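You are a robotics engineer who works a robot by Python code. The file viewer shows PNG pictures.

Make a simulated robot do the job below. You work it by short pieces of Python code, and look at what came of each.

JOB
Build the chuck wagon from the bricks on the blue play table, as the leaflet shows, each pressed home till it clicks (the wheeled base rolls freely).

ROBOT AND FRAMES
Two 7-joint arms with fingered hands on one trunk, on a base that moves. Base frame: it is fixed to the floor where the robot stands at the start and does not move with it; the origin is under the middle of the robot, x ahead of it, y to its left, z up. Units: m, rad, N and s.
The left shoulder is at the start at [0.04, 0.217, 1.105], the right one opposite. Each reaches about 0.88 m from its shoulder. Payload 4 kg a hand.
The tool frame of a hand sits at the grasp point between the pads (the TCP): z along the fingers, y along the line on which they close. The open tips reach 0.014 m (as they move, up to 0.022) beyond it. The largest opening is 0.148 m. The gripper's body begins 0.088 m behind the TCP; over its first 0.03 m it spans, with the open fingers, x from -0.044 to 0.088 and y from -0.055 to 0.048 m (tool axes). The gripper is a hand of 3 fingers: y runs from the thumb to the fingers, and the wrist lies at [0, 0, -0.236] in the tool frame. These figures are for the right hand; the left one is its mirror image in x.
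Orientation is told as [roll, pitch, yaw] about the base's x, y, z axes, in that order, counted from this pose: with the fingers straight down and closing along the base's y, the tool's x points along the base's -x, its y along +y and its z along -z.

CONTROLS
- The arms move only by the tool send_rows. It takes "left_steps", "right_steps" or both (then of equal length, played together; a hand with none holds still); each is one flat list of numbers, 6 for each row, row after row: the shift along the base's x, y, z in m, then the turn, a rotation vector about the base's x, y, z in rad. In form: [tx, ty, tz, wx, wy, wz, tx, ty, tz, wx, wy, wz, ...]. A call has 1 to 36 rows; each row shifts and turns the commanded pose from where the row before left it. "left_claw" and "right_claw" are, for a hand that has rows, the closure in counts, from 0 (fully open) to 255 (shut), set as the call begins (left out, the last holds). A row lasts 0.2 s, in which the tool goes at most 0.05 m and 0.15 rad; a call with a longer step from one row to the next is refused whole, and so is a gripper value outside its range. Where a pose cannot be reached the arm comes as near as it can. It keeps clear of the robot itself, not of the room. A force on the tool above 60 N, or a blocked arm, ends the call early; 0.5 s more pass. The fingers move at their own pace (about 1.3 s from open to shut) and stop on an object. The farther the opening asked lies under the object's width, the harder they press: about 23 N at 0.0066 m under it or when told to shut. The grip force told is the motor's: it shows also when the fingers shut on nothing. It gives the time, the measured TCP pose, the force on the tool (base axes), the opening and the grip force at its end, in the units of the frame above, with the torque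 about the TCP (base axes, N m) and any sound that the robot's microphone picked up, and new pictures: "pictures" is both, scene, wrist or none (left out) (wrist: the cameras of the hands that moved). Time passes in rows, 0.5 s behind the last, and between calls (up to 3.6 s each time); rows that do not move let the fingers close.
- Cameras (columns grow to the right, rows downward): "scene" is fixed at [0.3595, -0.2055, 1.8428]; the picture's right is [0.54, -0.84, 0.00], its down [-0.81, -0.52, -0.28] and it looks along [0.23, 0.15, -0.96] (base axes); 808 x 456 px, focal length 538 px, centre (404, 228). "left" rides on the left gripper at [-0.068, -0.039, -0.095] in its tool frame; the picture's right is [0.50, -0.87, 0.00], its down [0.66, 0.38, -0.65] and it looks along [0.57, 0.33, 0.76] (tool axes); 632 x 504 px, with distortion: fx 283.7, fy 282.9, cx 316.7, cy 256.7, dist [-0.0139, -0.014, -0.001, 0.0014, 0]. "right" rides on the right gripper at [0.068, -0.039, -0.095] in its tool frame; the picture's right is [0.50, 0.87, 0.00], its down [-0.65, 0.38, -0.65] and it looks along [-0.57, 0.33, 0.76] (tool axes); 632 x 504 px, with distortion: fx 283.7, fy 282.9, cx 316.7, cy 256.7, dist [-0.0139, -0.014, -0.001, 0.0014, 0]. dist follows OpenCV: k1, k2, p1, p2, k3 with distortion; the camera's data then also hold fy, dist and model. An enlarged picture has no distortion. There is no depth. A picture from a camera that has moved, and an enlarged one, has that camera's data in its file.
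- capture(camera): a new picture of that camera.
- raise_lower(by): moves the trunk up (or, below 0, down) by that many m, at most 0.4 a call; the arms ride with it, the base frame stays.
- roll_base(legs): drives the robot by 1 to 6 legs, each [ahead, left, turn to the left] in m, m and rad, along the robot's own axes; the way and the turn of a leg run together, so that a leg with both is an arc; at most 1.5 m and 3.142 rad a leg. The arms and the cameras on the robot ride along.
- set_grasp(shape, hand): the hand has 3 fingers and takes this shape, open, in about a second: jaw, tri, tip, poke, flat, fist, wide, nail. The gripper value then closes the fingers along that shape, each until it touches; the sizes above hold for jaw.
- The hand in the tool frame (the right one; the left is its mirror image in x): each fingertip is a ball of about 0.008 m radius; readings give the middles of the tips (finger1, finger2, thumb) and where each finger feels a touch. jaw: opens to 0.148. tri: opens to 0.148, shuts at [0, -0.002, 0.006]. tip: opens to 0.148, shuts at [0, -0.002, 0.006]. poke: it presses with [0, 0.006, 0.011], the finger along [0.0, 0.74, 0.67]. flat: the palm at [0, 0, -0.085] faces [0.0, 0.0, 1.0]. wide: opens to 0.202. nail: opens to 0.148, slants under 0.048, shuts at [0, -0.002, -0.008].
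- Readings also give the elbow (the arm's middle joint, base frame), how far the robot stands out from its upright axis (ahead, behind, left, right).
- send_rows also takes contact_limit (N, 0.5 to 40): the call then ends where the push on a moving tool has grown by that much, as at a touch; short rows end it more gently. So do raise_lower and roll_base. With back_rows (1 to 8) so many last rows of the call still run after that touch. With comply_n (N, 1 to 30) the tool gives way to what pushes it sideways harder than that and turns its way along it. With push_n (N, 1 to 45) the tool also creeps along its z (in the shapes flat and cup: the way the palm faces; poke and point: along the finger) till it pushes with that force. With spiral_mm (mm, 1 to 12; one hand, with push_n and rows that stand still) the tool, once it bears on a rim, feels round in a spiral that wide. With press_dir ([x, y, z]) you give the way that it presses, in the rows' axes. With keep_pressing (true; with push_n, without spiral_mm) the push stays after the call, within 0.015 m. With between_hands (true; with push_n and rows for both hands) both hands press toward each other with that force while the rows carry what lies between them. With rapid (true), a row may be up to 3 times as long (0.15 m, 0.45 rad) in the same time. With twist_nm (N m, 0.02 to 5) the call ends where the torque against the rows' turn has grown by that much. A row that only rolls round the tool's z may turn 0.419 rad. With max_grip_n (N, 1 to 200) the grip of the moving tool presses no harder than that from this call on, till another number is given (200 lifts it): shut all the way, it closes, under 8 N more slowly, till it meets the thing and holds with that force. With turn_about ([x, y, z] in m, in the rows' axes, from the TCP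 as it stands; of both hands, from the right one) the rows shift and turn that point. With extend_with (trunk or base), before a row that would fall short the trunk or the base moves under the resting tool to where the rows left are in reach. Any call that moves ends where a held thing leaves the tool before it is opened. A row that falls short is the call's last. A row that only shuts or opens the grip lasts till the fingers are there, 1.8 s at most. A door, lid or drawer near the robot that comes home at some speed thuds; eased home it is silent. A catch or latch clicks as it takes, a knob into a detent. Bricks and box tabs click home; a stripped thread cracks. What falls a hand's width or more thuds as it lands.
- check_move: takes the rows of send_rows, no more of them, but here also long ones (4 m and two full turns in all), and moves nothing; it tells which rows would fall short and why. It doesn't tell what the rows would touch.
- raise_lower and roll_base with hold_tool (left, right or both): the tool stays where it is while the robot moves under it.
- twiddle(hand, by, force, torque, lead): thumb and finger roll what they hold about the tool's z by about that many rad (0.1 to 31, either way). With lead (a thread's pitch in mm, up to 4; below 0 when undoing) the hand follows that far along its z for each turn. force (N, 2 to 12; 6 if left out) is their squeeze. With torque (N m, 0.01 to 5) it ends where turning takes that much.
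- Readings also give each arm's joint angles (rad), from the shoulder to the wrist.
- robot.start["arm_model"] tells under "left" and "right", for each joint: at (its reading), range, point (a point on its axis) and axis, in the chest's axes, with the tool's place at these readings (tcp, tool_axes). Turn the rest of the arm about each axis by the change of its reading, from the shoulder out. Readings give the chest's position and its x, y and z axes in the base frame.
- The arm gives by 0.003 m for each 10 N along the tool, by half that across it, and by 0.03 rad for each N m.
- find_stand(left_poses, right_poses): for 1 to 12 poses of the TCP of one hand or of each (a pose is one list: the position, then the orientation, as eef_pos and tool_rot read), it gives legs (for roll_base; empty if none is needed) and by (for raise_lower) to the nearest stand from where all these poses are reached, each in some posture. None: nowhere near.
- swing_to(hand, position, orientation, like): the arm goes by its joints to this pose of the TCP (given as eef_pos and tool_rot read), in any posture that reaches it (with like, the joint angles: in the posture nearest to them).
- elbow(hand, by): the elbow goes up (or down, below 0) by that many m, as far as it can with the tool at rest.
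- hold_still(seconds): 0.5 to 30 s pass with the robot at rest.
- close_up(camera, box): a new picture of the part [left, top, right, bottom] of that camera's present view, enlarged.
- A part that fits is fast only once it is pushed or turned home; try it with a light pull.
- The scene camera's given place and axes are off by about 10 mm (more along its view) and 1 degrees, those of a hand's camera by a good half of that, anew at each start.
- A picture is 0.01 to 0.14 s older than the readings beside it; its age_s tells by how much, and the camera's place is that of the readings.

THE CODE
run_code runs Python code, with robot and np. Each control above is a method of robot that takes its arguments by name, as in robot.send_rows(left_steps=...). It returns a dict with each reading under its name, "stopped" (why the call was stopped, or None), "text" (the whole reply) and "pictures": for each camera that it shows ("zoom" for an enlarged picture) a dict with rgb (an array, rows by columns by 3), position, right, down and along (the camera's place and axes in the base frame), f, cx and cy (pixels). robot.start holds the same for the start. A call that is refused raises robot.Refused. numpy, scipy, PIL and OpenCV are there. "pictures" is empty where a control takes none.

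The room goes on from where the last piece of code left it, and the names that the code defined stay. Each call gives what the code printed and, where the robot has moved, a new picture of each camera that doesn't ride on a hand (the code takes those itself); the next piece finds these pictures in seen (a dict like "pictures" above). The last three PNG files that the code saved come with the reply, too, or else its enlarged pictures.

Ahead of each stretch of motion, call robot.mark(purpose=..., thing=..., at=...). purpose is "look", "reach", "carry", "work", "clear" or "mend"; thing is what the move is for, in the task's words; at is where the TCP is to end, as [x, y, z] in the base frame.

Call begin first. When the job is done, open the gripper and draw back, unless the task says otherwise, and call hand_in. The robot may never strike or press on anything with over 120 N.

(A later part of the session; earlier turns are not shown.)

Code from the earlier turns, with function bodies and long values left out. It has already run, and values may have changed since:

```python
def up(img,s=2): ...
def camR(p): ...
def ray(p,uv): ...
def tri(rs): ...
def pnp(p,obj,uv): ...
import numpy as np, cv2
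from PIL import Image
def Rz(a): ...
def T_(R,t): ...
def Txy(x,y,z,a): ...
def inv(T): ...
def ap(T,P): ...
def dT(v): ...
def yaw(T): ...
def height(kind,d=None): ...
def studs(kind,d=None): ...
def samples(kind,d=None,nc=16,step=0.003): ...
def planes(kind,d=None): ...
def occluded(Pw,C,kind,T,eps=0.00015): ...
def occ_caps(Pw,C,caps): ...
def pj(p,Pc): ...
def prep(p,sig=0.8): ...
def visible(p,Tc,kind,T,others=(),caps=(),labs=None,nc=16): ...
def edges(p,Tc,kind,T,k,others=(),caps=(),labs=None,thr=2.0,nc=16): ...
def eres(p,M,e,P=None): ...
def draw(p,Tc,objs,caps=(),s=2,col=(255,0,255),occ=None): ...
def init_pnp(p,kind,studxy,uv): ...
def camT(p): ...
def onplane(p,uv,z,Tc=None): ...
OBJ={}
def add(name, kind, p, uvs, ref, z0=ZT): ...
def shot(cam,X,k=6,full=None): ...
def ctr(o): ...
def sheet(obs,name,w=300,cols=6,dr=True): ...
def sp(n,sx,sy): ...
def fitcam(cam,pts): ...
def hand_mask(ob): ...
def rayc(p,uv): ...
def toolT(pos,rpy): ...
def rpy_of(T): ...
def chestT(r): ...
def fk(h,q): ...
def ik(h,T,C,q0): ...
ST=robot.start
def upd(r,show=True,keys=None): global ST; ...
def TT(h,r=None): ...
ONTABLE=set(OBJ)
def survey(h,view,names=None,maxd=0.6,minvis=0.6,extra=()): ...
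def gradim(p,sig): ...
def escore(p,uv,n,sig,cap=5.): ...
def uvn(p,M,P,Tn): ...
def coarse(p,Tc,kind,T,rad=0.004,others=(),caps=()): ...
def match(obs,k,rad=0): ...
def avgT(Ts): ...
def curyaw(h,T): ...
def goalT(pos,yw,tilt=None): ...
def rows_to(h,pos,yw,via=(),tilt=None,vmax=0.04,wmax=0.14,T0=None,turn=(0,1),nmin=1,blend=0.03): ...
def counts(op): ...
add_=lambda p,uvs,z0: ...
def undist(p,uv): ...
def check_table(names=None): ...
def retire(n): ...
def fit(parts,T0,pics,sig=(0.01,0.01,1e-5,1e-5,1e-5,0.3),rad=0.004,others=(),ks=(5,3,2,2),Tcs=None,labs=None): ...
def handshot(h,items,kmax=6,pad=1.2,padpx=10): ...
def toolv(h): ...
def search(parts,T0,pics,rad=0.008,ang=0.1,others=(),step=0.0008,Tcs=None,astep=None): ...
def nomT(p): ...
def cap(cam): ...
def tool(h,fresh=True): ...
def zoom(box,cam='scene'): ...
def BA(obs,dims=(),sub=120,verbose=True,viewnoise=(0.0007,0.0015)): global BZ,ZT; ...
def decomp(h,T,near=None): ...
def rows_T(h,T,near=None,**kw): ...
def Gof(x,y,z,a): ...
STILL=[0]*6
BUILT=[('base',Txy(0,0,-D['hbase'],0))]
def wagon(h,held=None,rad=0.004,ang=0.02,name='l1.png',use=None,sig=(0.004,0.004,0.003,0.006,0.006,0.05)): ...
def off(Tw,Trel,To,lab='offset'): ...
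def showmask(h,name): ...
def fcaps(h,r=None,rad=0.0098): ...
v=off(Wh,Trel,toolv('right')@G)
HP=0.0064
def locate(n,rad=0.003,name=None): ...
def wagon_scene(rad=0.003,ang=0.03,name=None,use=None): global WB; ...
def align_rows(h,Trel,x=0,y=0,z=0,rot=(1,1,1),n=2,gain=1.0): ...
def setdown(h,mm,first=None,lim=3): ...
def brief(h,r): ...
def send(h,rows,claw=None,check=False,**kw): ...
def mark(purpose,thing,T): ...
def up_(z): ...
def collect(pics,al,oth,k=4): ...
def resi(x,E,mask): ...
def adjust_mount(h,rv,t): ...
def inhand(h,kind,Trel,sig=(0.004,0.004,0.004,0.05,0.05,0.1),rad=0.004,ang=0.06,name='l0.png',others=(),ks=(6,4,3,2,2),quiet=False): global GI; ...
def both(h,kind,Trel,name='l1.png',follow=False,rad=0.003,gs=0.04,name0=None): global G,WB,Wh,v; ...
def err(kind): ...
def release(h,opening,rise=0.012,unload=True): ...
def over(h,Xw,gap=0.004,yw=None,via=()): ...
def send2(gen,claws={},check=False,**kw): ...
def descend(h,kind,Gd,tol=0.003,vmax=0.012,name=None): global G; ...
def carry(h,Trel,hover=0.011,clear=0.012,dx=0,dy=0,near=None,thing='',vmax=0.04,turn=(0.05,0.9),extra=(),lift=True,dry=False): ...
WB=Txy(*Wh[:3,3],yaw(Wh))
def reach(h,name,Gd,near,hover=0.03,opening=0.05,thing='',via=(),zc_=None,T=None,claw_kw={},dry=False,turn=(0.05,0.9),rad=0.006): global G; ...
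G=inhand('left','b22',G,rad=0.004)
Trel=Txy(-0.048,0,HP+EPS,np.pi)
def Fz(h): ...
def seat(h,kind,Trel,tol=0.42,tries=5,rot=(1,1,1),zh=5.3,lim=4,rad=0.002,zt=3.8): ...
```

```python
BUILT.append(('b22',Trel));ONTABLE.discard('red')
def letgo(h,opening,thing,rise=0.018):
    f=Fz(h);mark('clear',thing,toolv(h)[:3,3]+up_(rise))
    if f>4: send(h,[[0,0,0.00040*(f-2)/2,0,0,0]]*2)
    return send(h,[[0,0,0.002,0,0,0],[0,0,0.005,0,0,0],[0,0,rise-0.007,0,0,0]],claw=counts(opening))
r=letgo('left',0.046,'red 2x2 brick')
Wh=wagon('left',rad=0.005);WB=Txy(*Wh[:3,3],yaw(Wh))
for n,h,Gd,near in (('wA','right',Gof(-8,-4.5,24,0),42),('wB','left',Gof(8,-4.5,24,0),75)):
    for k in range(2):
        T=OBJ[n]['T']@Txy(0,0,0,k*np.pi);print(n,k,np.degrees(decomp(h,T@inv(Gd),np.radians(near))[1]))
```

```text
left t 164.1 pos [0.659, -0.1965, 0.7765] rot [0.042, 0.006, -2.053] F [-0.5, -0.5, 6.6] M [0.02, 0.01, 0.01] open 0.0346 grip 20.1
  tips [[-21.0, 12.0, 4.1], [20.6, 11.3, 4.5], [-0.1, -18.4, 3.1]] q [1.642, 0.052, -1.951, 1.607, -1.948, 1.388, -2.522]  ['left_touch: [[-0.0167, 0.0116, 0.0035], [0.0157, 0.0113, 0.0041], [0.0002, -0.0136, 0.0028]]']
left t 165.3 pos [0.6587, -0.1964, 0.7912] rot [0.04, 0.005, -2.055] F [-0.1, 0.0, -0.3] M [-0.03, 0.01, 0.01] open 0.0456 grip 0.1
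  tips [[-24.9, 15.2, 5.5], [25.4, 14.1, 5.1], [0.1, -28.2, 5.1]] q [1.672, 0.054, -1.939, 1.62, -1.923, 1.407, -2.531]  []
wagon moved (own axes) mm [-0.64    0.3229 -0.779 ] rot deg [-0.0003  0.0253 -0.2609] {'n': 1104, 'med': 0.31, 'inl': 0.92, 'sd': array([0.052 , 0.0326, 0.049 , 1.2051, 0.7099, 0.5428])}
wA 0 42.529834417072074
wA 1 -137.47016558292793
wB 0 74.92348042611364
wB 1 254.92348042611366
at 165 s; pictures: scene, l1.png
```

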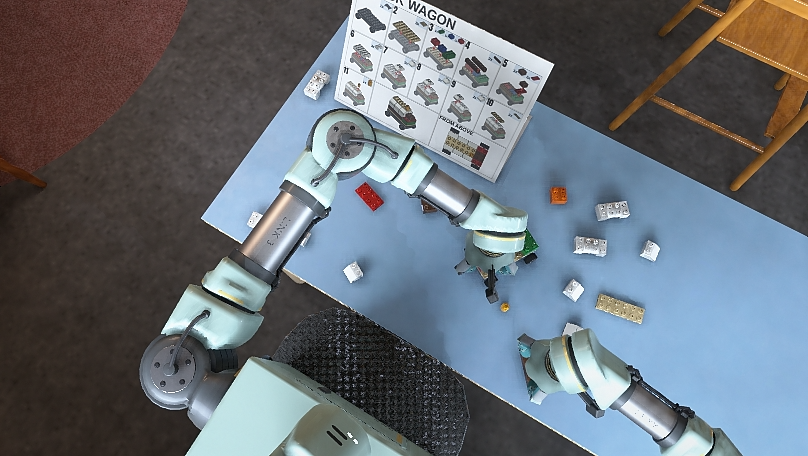

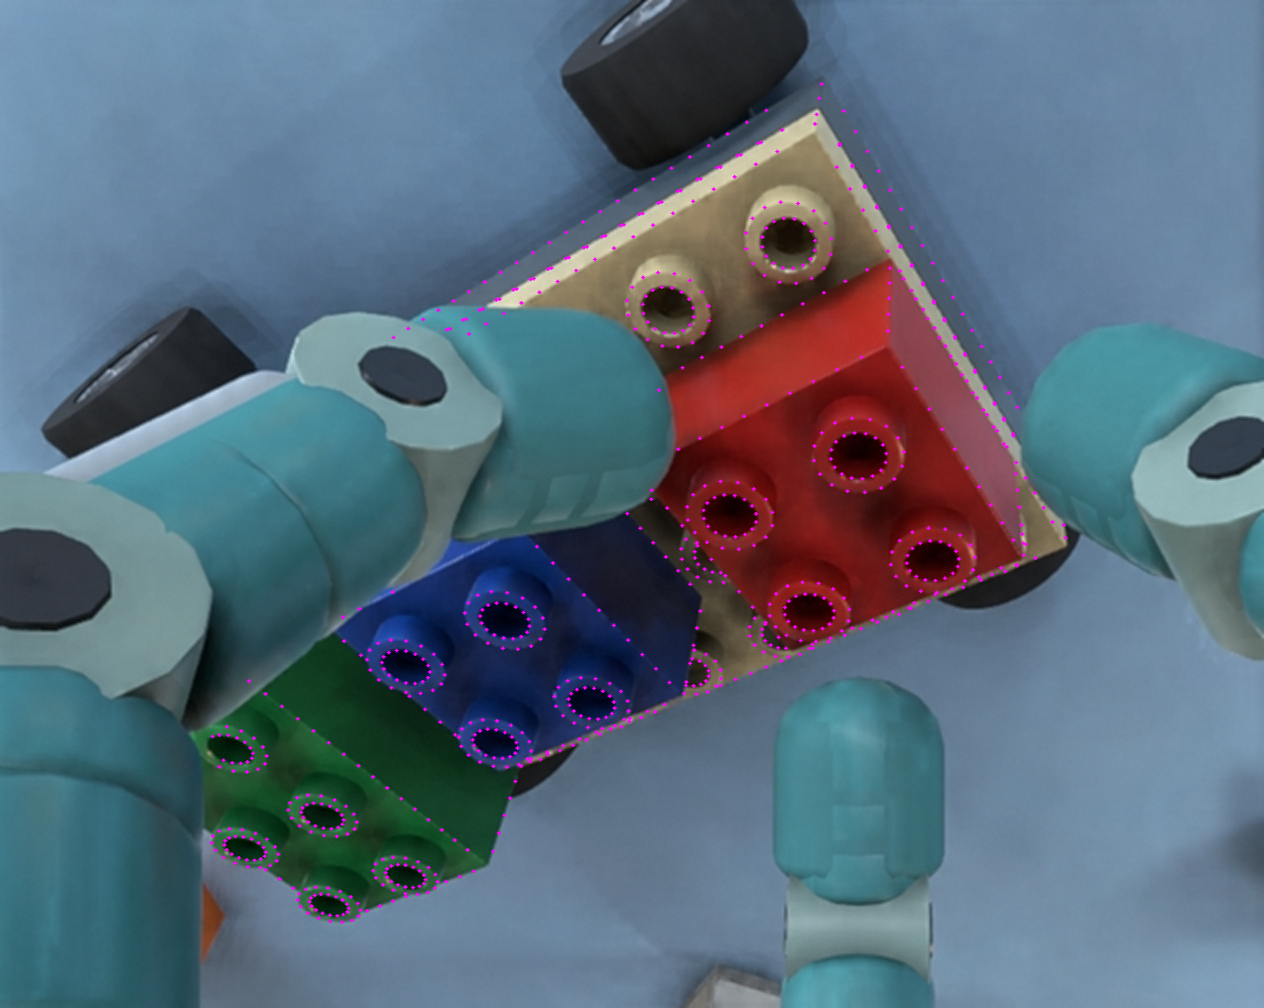

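```python
GD={'right':Gof(-8,-4.5,24,0),'left':Gof(8,-4.5,24,0)};GH={}
Tl=OBJ['wB']['T']@inv(GD['left']);Tr=OBJ['wA']['T']@inv(GD['right'])
Hl=Tl.copy();Hl[2,3]+=0.028;Hr=Tr.copy();Hr[2,3]+=0.028
p0=toolv('left')[:3,3];cap('right')
gen={'left':lambda n:rows_T('left',Hl,near=np.radians(75),via=[p0+[0,0.005,0.035],Hl[:3,3]+[-0.01,-0.05,0.035]],turn=(0.04,0.97),nmin=n,T0=toolv('left')),
     'right':lambda n:rows_T('right',Hr,near=np.radians(42),nmin=n,T0=toolv('right'))}
mark('reach','brown 1x6 bricks',Tl)
r=send2(gen,{'left':counts(0.044),'right':counts(0.044)})
GH['left']=inhand('left','b16',inv(toolv('left'))@OBJ['wB']['T'],rad=0.006,name='l0.png')
GH['right']=inhand('right','b16',inv(toolv('right'))@OBJ['wA']['T'],rad=0.006,name='l1.png')
```

```text
left t 172.4 pos [0.7488, 0.0865, 0.7722] rot [-0.004, 0.002, 1.31] F [-0.1, 0.3, -0.7] M [0.02, 0.0, -0.01] open 0.0444 grip 0.1
  tips [[-25.5, 14.6, 5.9], [25.5, 16.5, 6.5], [0.1, -29.8, 5.8]] q [1.468, 0.625, -1.684, 1.447, -2.135, 1.653, 0.026]  []
right t 172.4 pos [0.5217, -0.3867, 0.7716] rot [0.0, 0.003, 0.747] F [0.2, 0.0, -1.3] M [0.0, 0.02, 0.02] open 0.0427 grip 0.0
  tips [[25.9, 15.0, 6.6], [-26.0, 15.4, 5.7], [0.0, -29.8, 6.0]] q [1.223, 1.011, -1.539, 2.459, -2.494, 1.881, 1.724]  []
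in hand: pos mm [ 7.7 -6.4 52.2] tilt deg [ 0.16 -0.39] yaw 0.16 407 0.28 0.9
in hand: pos mm [-9.5 -5.8 51.4] tilt deg [0.36 0.3 ] yaw 0.32 400 0.33 0.9
at 172 s; pictures: scene, l0.png, l1.png
```

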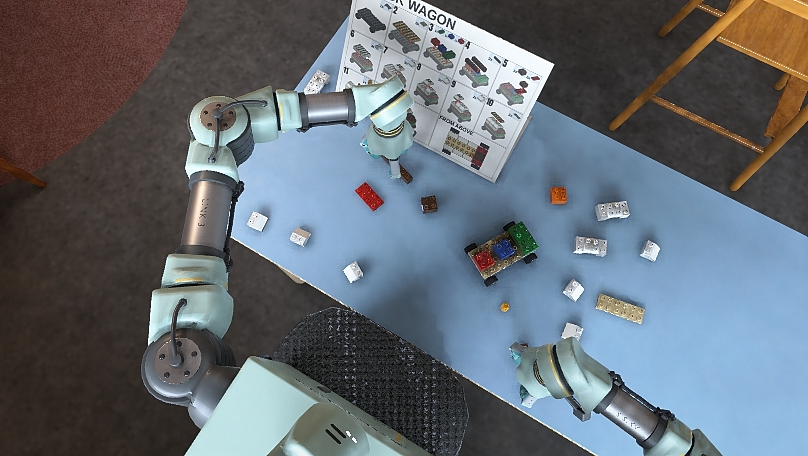

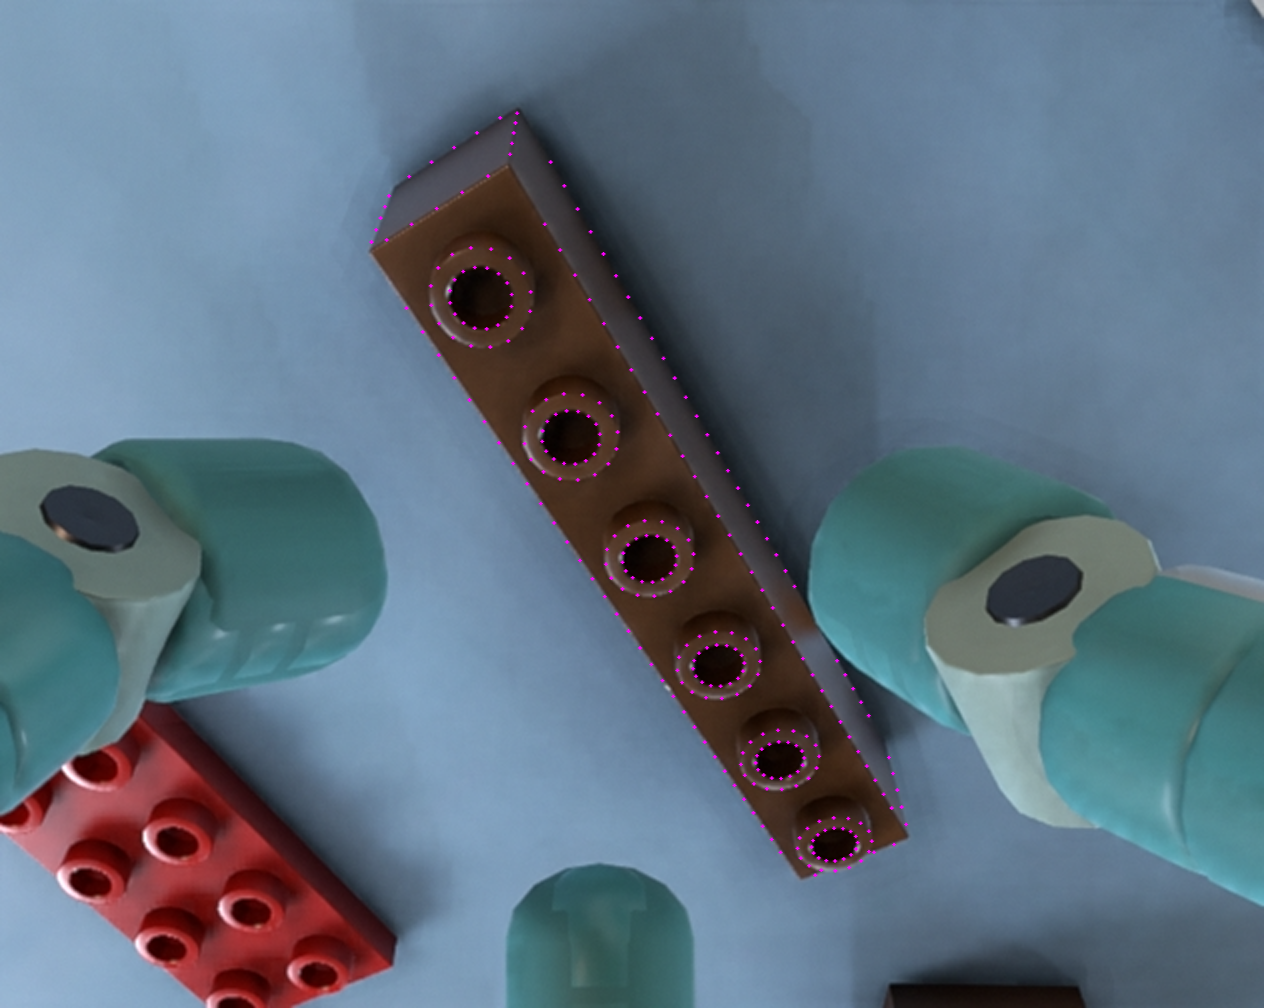

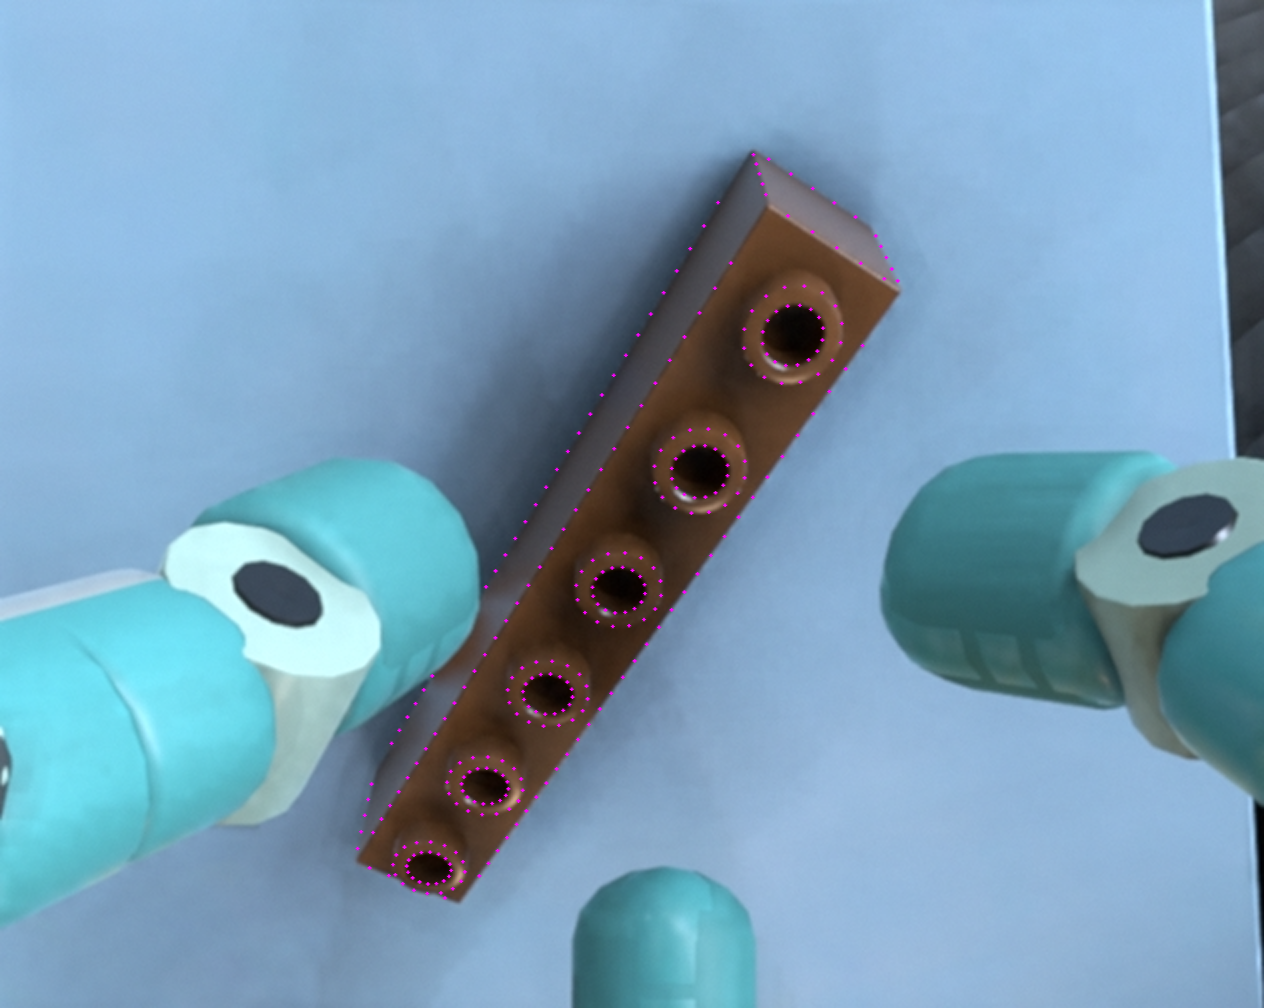

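```python
def desc2(hs,kinds):
    Tp={}
    for h in hs:
        T=toolv(h)@GH[h];Tp[h]=Txy(*T[:3,3],yaw(T))
    gen={h:(lambda n,h=h:rows_T(h,Tp[h]@inv(GD[h]),vmax=0.012,nmin=n,T0=toolv(h))) for h in hs}
    r=send2(gen)
    for i,h in enumerate(hs): GH[h]=inhand(h,kinds[h],inv(toolv(h))@Tp[h],name='l%d.png'%i)
desc2(['left','right'],{'left':'b16','right':'b16'})
```

```text
left t 174.1 pos [0.7504, 0.0859, 0.7439] rot [-0.004, 0.002, 1.31] F [0.3, 0.4, 1.0] M [0.02, 0.0, -0.02] open 0.0444 grip 0.2
  tips [[-25.5, 14.6, 5.9], [25.5, 16.5, 6.5], [0.1, -29.8, 5.8]] q [1.414, 0.606, -1.684, 1.405, -2.147, 1.602, 0.031]  []
right t 174.1 pos [0.5238, -0.3875, 0.7432] rot [0.0, 0.003, 0.747] F [0.8, 0.6, 0.1] M [-0.01, 0.04, 0.02] open 0.0427 grip 0.1
  tips [[25.9, 15.0, 6.6], [-26.0, 15.4, 5.7], [0.0, -29.8, 6.0]] q [1.159, 1.0, -1.566, 2.417, -2.553, 1.831, 1.726]  []
in hand: pos mm [ 7.2 -4.6 23.6] tilt deg [0.08 0.32] yaw 0.13 406 0.27 0.92
in hand: pos mm [-7.9 -4.1 23.8] tilt deg [0.4 0.1] yaw 0.32 406 0.37 0.9
at 174 s; pictures: scene, l0.png, l1.png
```

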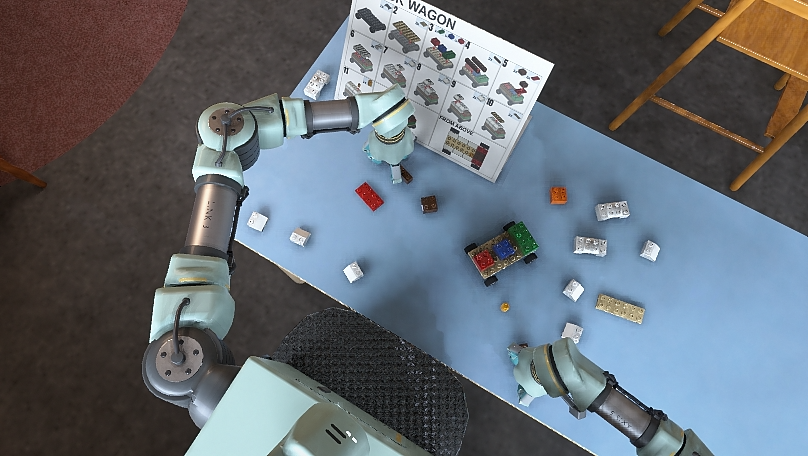

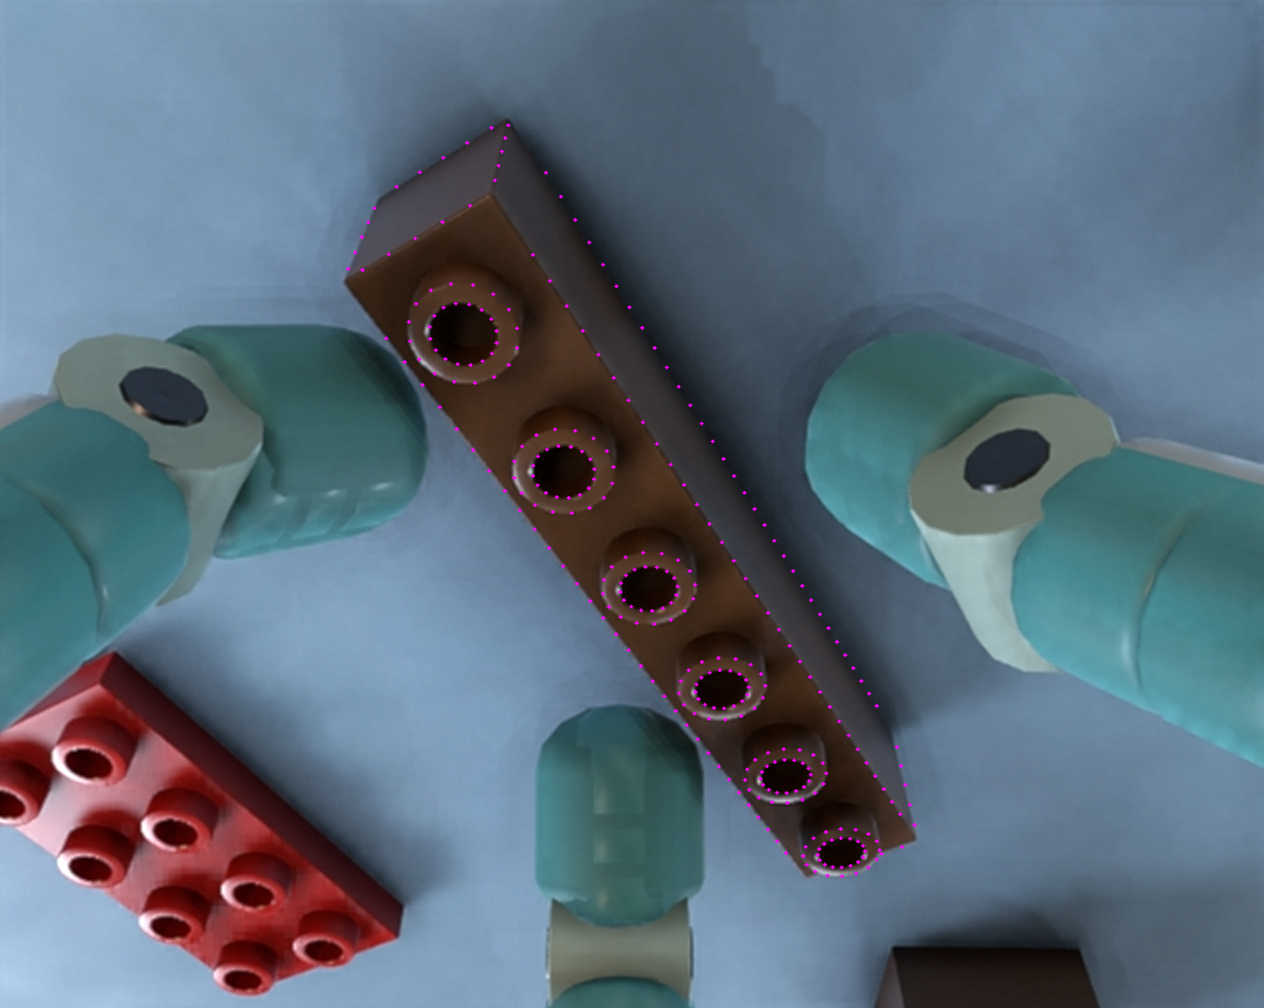

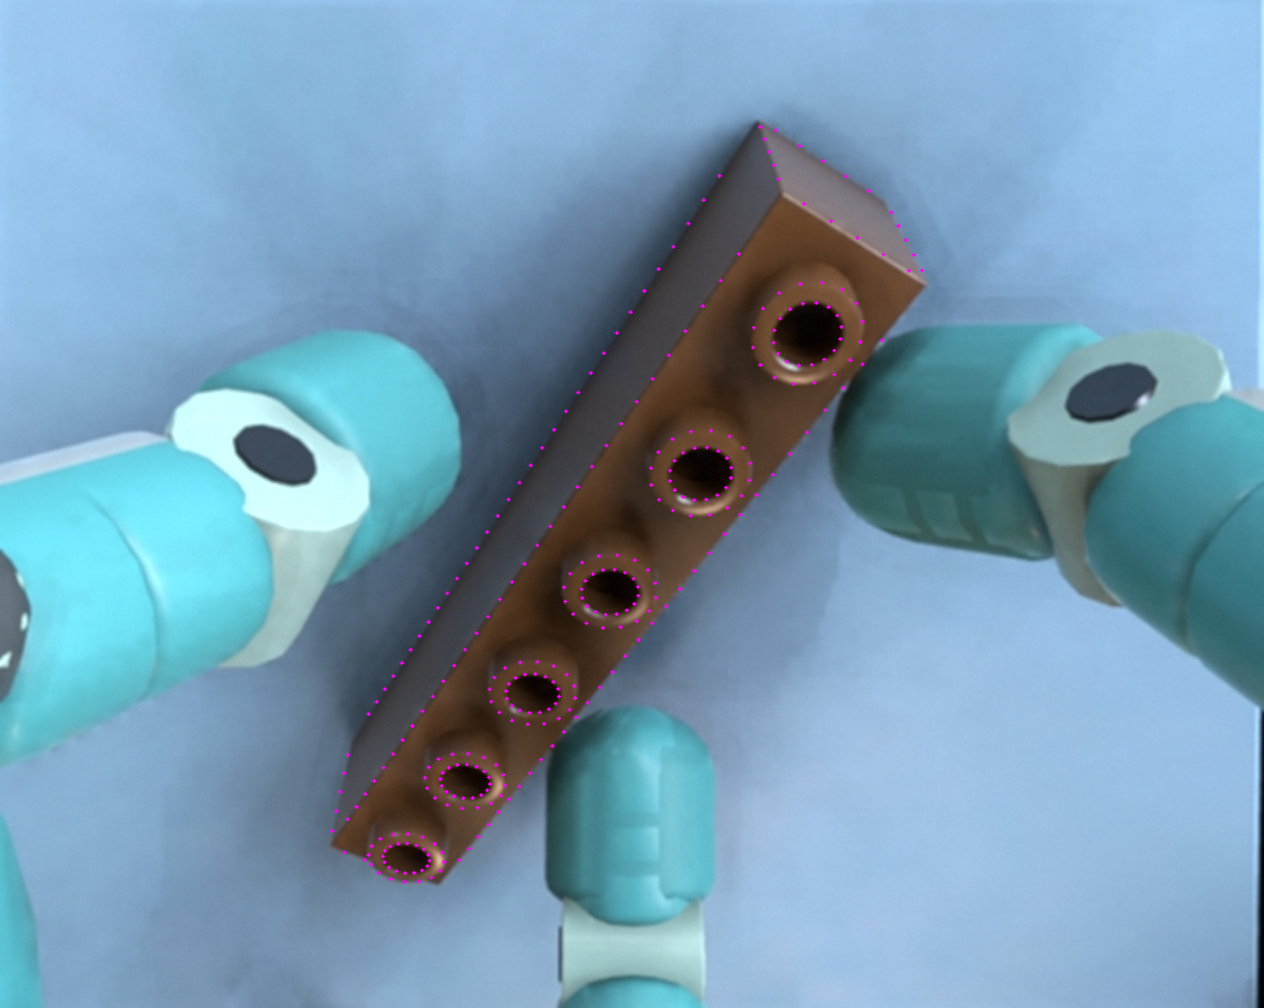

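```python
GD={'right':Gof(-8,-5.2,23.7,0),'left':Gof(8,-5.2,23.7,0)}
desc2(['left','right'],{'left':'b16','right':'b16'})
mark('reach','brown 1x6 brick',toolv('right'))
r=send('right',[STILL],claw=counts(0.012),max_grip_n=12)
G=inhand('right','b16',GH['right'],rad=0.003)
```

```text
left t 175.0 pos [0.7508, 0.0866, 0.7445] rot [0.005, -0.002, 1.304] F [0.2, -0.4, 1.1] M [0.02, 0.03, -0.01] open 0.0444 grip 0.1
  tips [[-25.5, 14.6, 5.9], [25.5, 16.5, 6.5], [0.1, -29.8, 5.8]] q [1.419, 0.6, -1.691, 1.398, -2.143, 1.609, 0.019]  []
right t 175.0 pos [0.5221, -0.3859, 0.7443] rot [-0.001, -0.008, 0.737] F [1.1, -0.1, 0.2] M [-0.01, 0.02, -0.01] open 0.0427 grip 0.1
  tips [[25.9, 15.0, 6.6], [-26.0, 15.4, 5.7], [0.0, -29.8, 6.0]] q [1.154, 1.002, -1.562, 2.424, -2.56, 1.829, 1.74]  []
in hand: pos mm [ 8.6 -4.7 24.2] tilt deg [-0.21  0.23] yaw -0.25 409 0.3 0.93
in hand: pos mm [-7.2 -5.6 24.4] tilt deg [-0.05  0.16] yaw -0.18 403 0.33 0.91
right t 176.4 pos [0.522, -0.3859, 0.7443] rot [0.001, -0.005, 0.736] F [0.2, 0.8, -1.0] M [0.02, -0.02, 0.04] open 0.0203 grip 11.8
  tips [[7.5, 7.1, 2.2], [-7.4, 8.0, 2.9], [0.1, -17.9, 4.4]] q [1.154, 1.002, -1.562, 2.424, -2.56, 1.829, 1.74]  ['right_touch: [[0.0071, 0.0027, 0.0062], [-0.0071, 0.0033, 0.0056], [-0.0002, -0.0134, 0.0057]]']
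in hand: pos mm [-7.4 -6.2 23.5] tilt deg [0.5  2.94] yaw -0.3 373 0.38 0.89
at 176 s; pictures: scene, l1.png, l0.png
```

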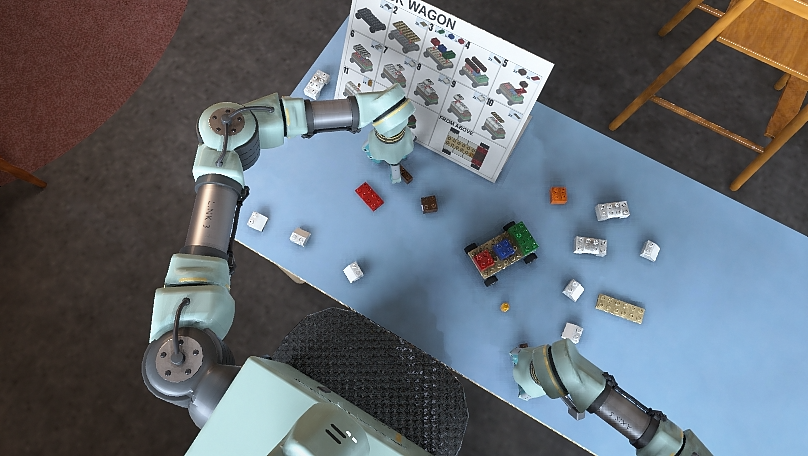

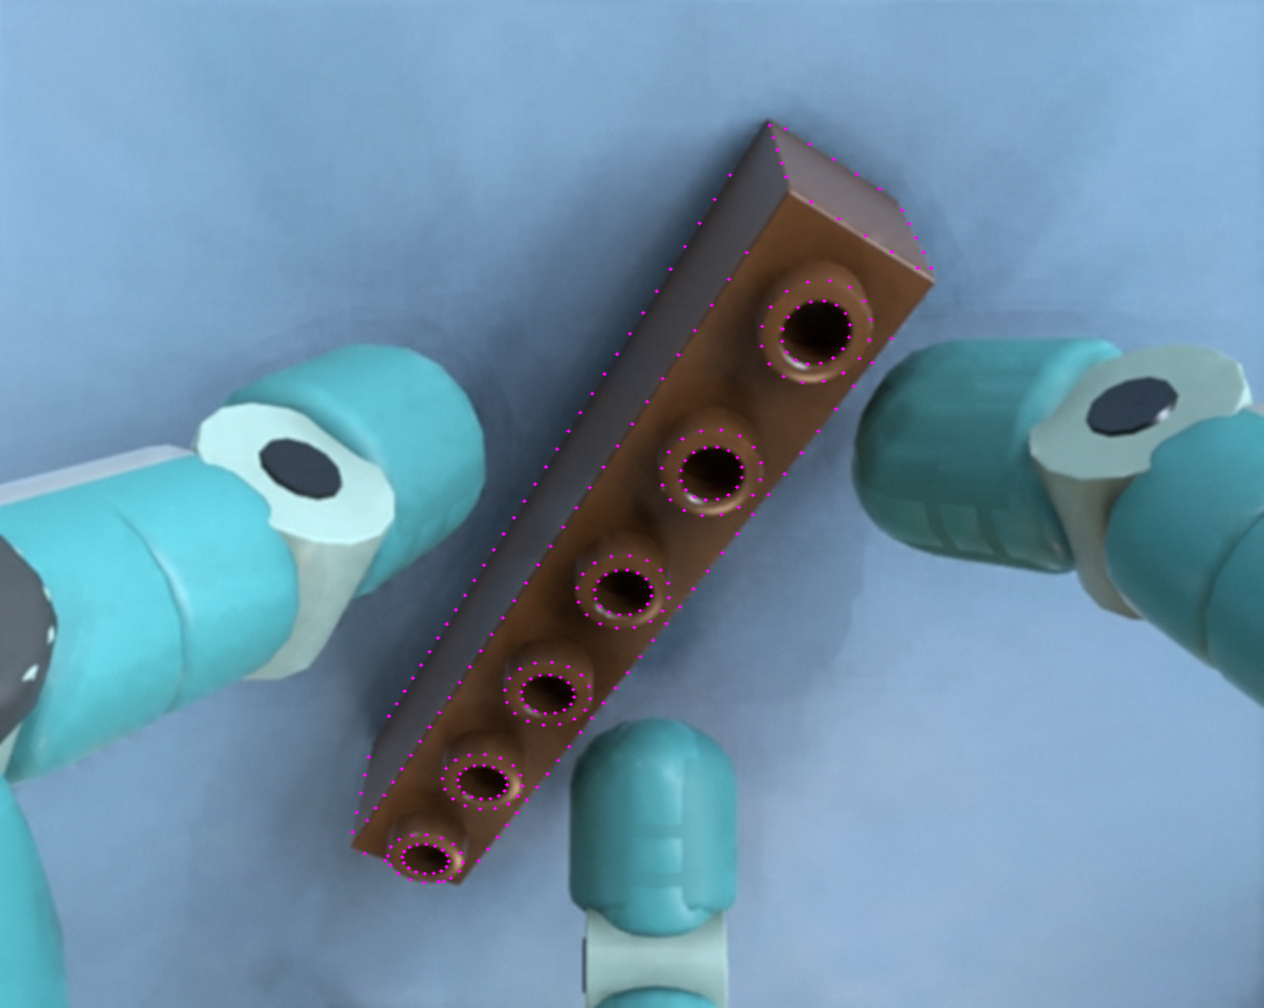

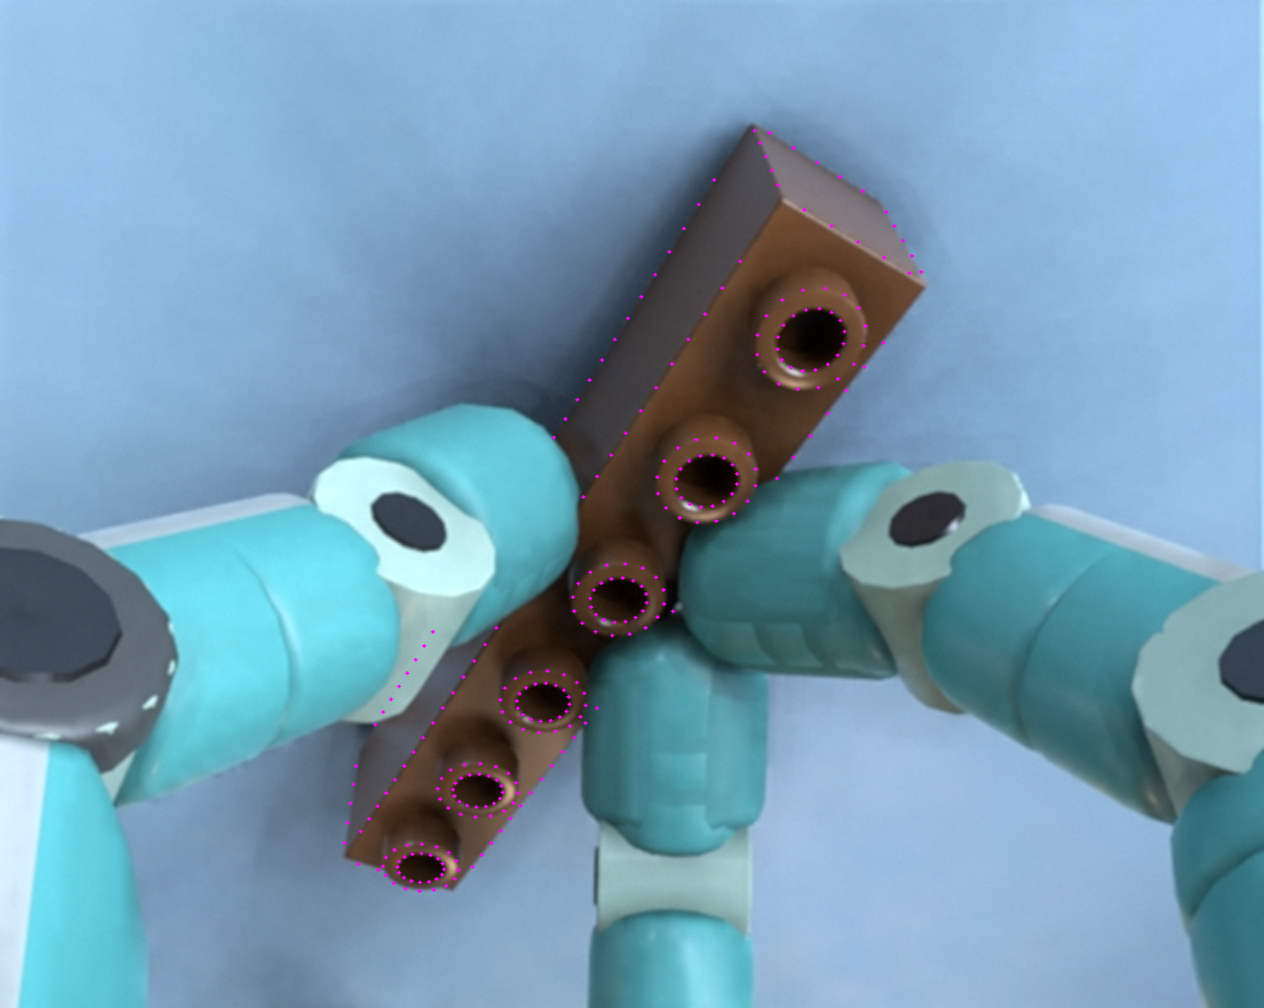

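```python
mark('carry','brown 1x6 brick',WB@Txy(-0.016,0.024,HP,np.pi)@inv(G))
r=send('right',[[0,0,0.002,0,0,0],[0,0,0.002,0,0,0],STILL,STILL])
G=inhand('right','b16',G,rad=0.004)
```

```text
right t 177.4 pos [0.5236, -0.386, 0.747] rot [0.0, -0.006, 0.738] F [-0.1, -0.3, 0.2] M [0.01, 0.02, -0.01] open 0.0202 grip 12.1
  tips [[6.2, 7.5, 2.9], [-5.9, 7.5, 1.7], [-0.7, -16.7, 4.7]] q [1.162, 1.004, -1.557, 2.429, -2.553, 1.836, 1.738]  ['right_touch: [[0.0042, 0.005, 0.0075], [-0.0047, 0.0046, 0.0081], [0.0003, -0.0116, 0.0059]]']
in hand: pos mm [-7.3 -8.9 23.9] tilt deg [ 0.02 16.05] yaw 0.31 357 0.41 0.86
at 177 s; pictures: scene, l0.png
```

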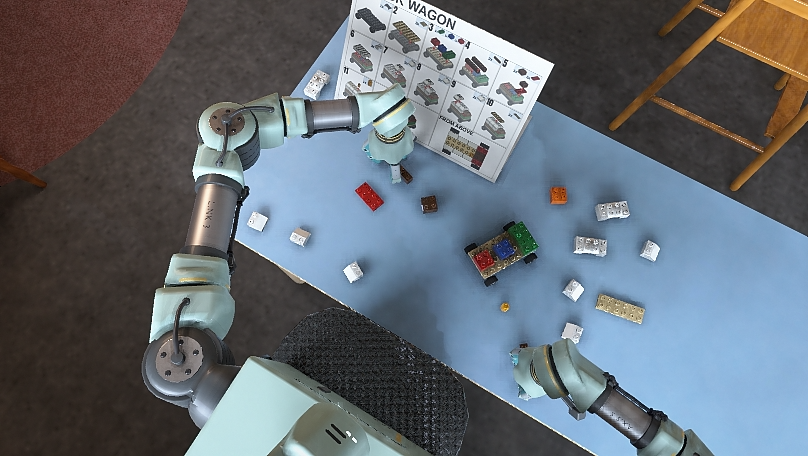

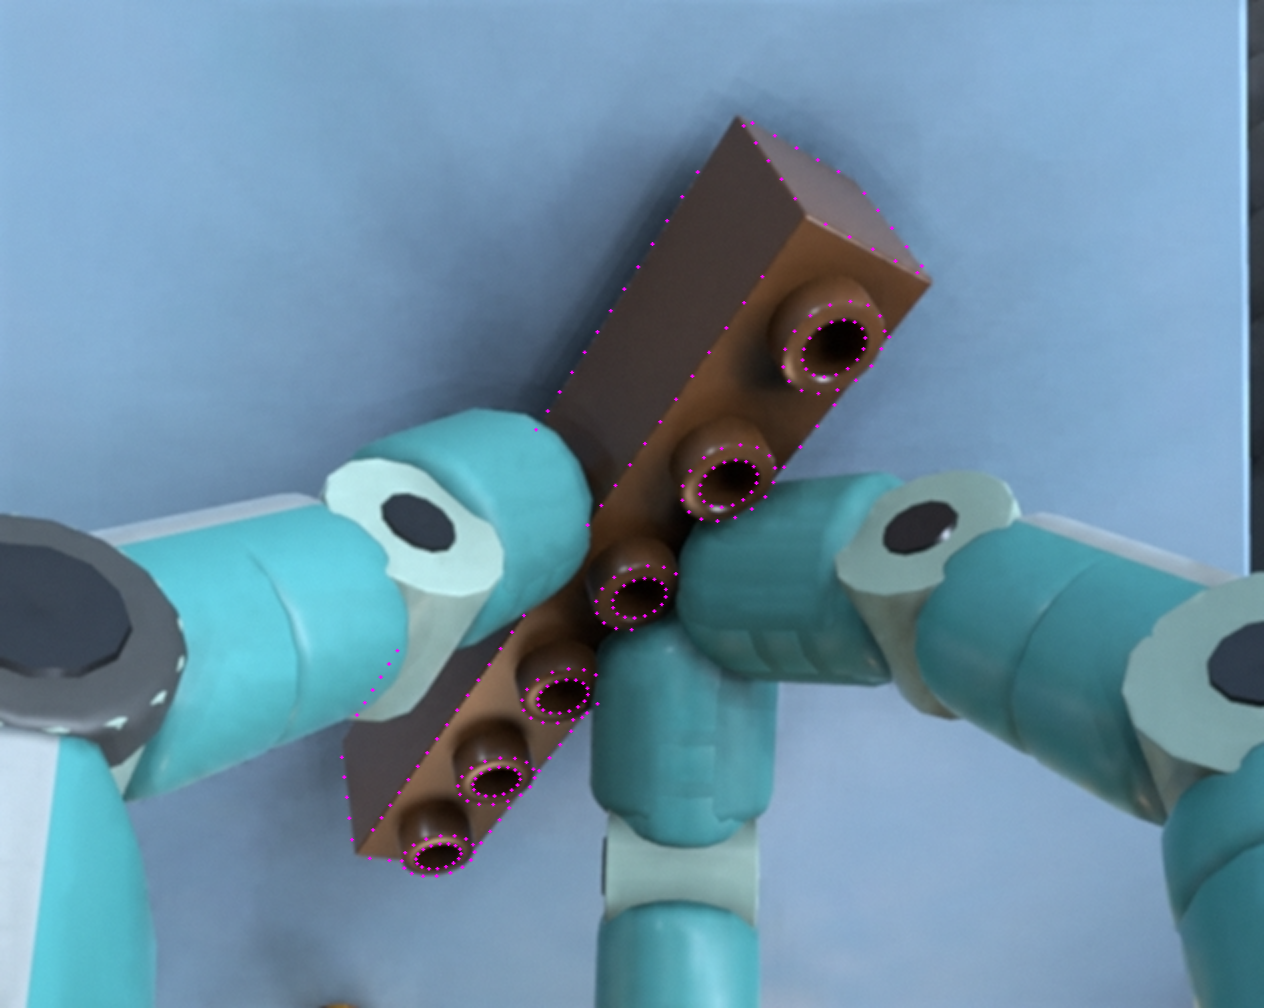

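```python
h='left';Tt=tool(h);tips=np.array(ST[h+'_fingertips'])
from PIL import ImageDraw
ims=[]
for t in tips:
    p=shot(h,ap(Tt,t),6);Tc=camT(p);c=ap(inv(Tc),ap(Tt,t));u=pj(p,c)
    im=Image.fromarray(p['rgb']);d=ImageDraw.Draw(im)
    n=c/np.linalg.norm(c);a=np.cross(n,[0,0,1.]);a/=np.linalg.norm(a);b=np.cross(n,a)
    for R,col in((0.0055,'red'),(0.008,'yellow')):
        P=np.array([c+R*(np.cos(s)*a+np.sin(s)*b) for s in np.linspace(0,6.28,60)]);U=pj(p,P)
        for x,y in U: d.ellipse([x-1,y-1,x+1,y+1],fill=col)
    ims.append(np.array(im))
Image.fromarray(np.hstack(ims)).save('f.png')
```

```text
at 177 s; pictures: f.png
```

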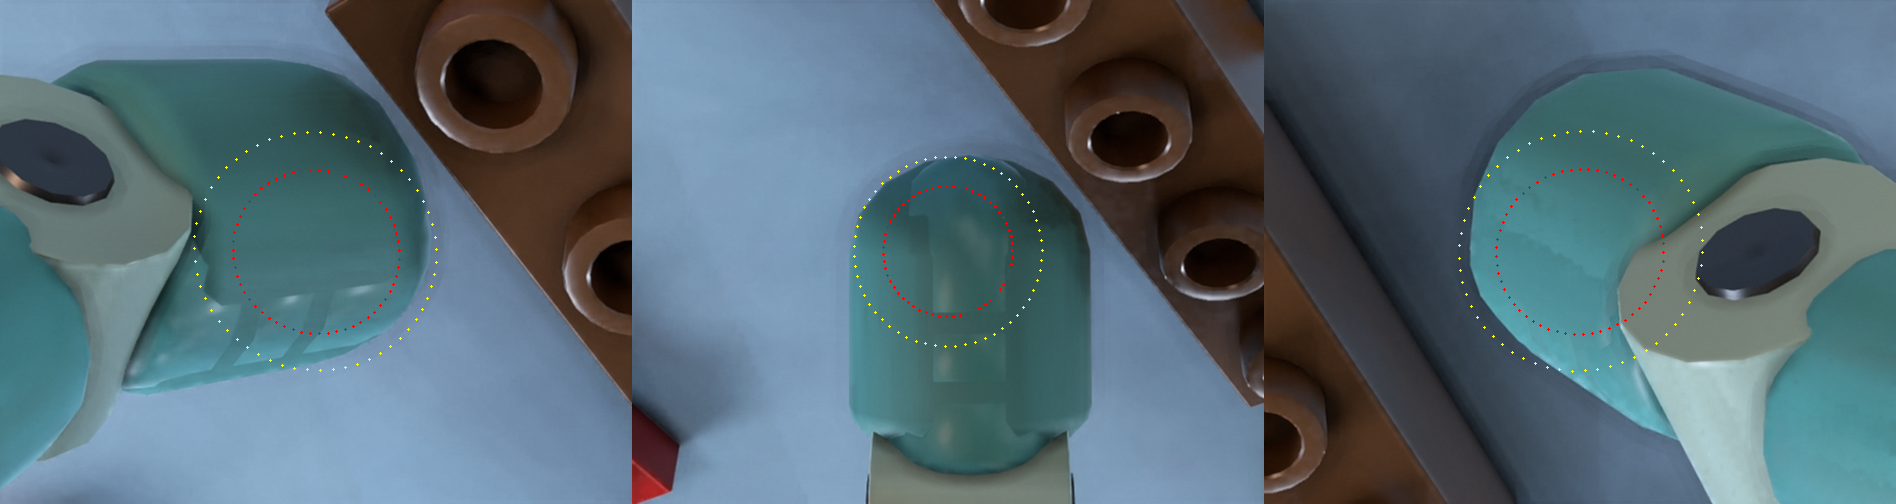

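```python
mark('mend','brown 1x6 brick',toolv('right')[:3,3]-up_(0.006))
cap('right');G=inhand('right','b16',G,rad=0.002,name=None)
r=send('right',[[0,0,-0.0018,0,0,0]])
r=send('right',[STILL,STILL],claw=counts(0.04))
G=inhand('right','b16',Gof(-7.3,-8,26,0),rad=0.006)
```

```text
in hand: pos mm [-7.3 -9.  23.8] tilt deg [ 0.03 16.27] yaw 0.3 356 0.39 0.83
right t 177.9 pos [0.5216, -0.3854, 0.7462] rot [0.0, -0.005, 0.738] F [-0.1, -0.3, 1.2] M [-0.03, 0.0, -0.01] open 0.0202 grip 12.0
  tips [[6.2, 7.5, 2.9], [-5.9, 7.5, 1.7], [-0.7, -16.7, 4.7]] q [1.157, 1.004, -1.559, 2.428, -2.557, 1.833, 1.74]  ['right_touch: [[0.0035, 0.0052, 0.0075], [-0.0038, 0.0054, 0.008], [-0.0002, -0.0122, 0.0067]]']
right t 179.0 pos [0.5216, -0.3853, 0.746] rot [0.0, -0.005, 0.738] F [-0.1, 0.2, 0.9] M [-0.02, 0.01, 0.02] open 0.0413 grip 0.1
  tips [[25.0, 14.1, 5.8], [-24.6, 14.6, 5.8], [0.0, -27.5, 5.9]] q [1.157, 1.004, -1.559, 2.428, -2.559, 1.833, 1.74]  []
in hand: pos mm [-7.2 -9.1 26. ] tilt deg [-0.03  0.27] yaw 0.47 402 0.39 0.91
at 179 s; pictures: scene, l0.png
```

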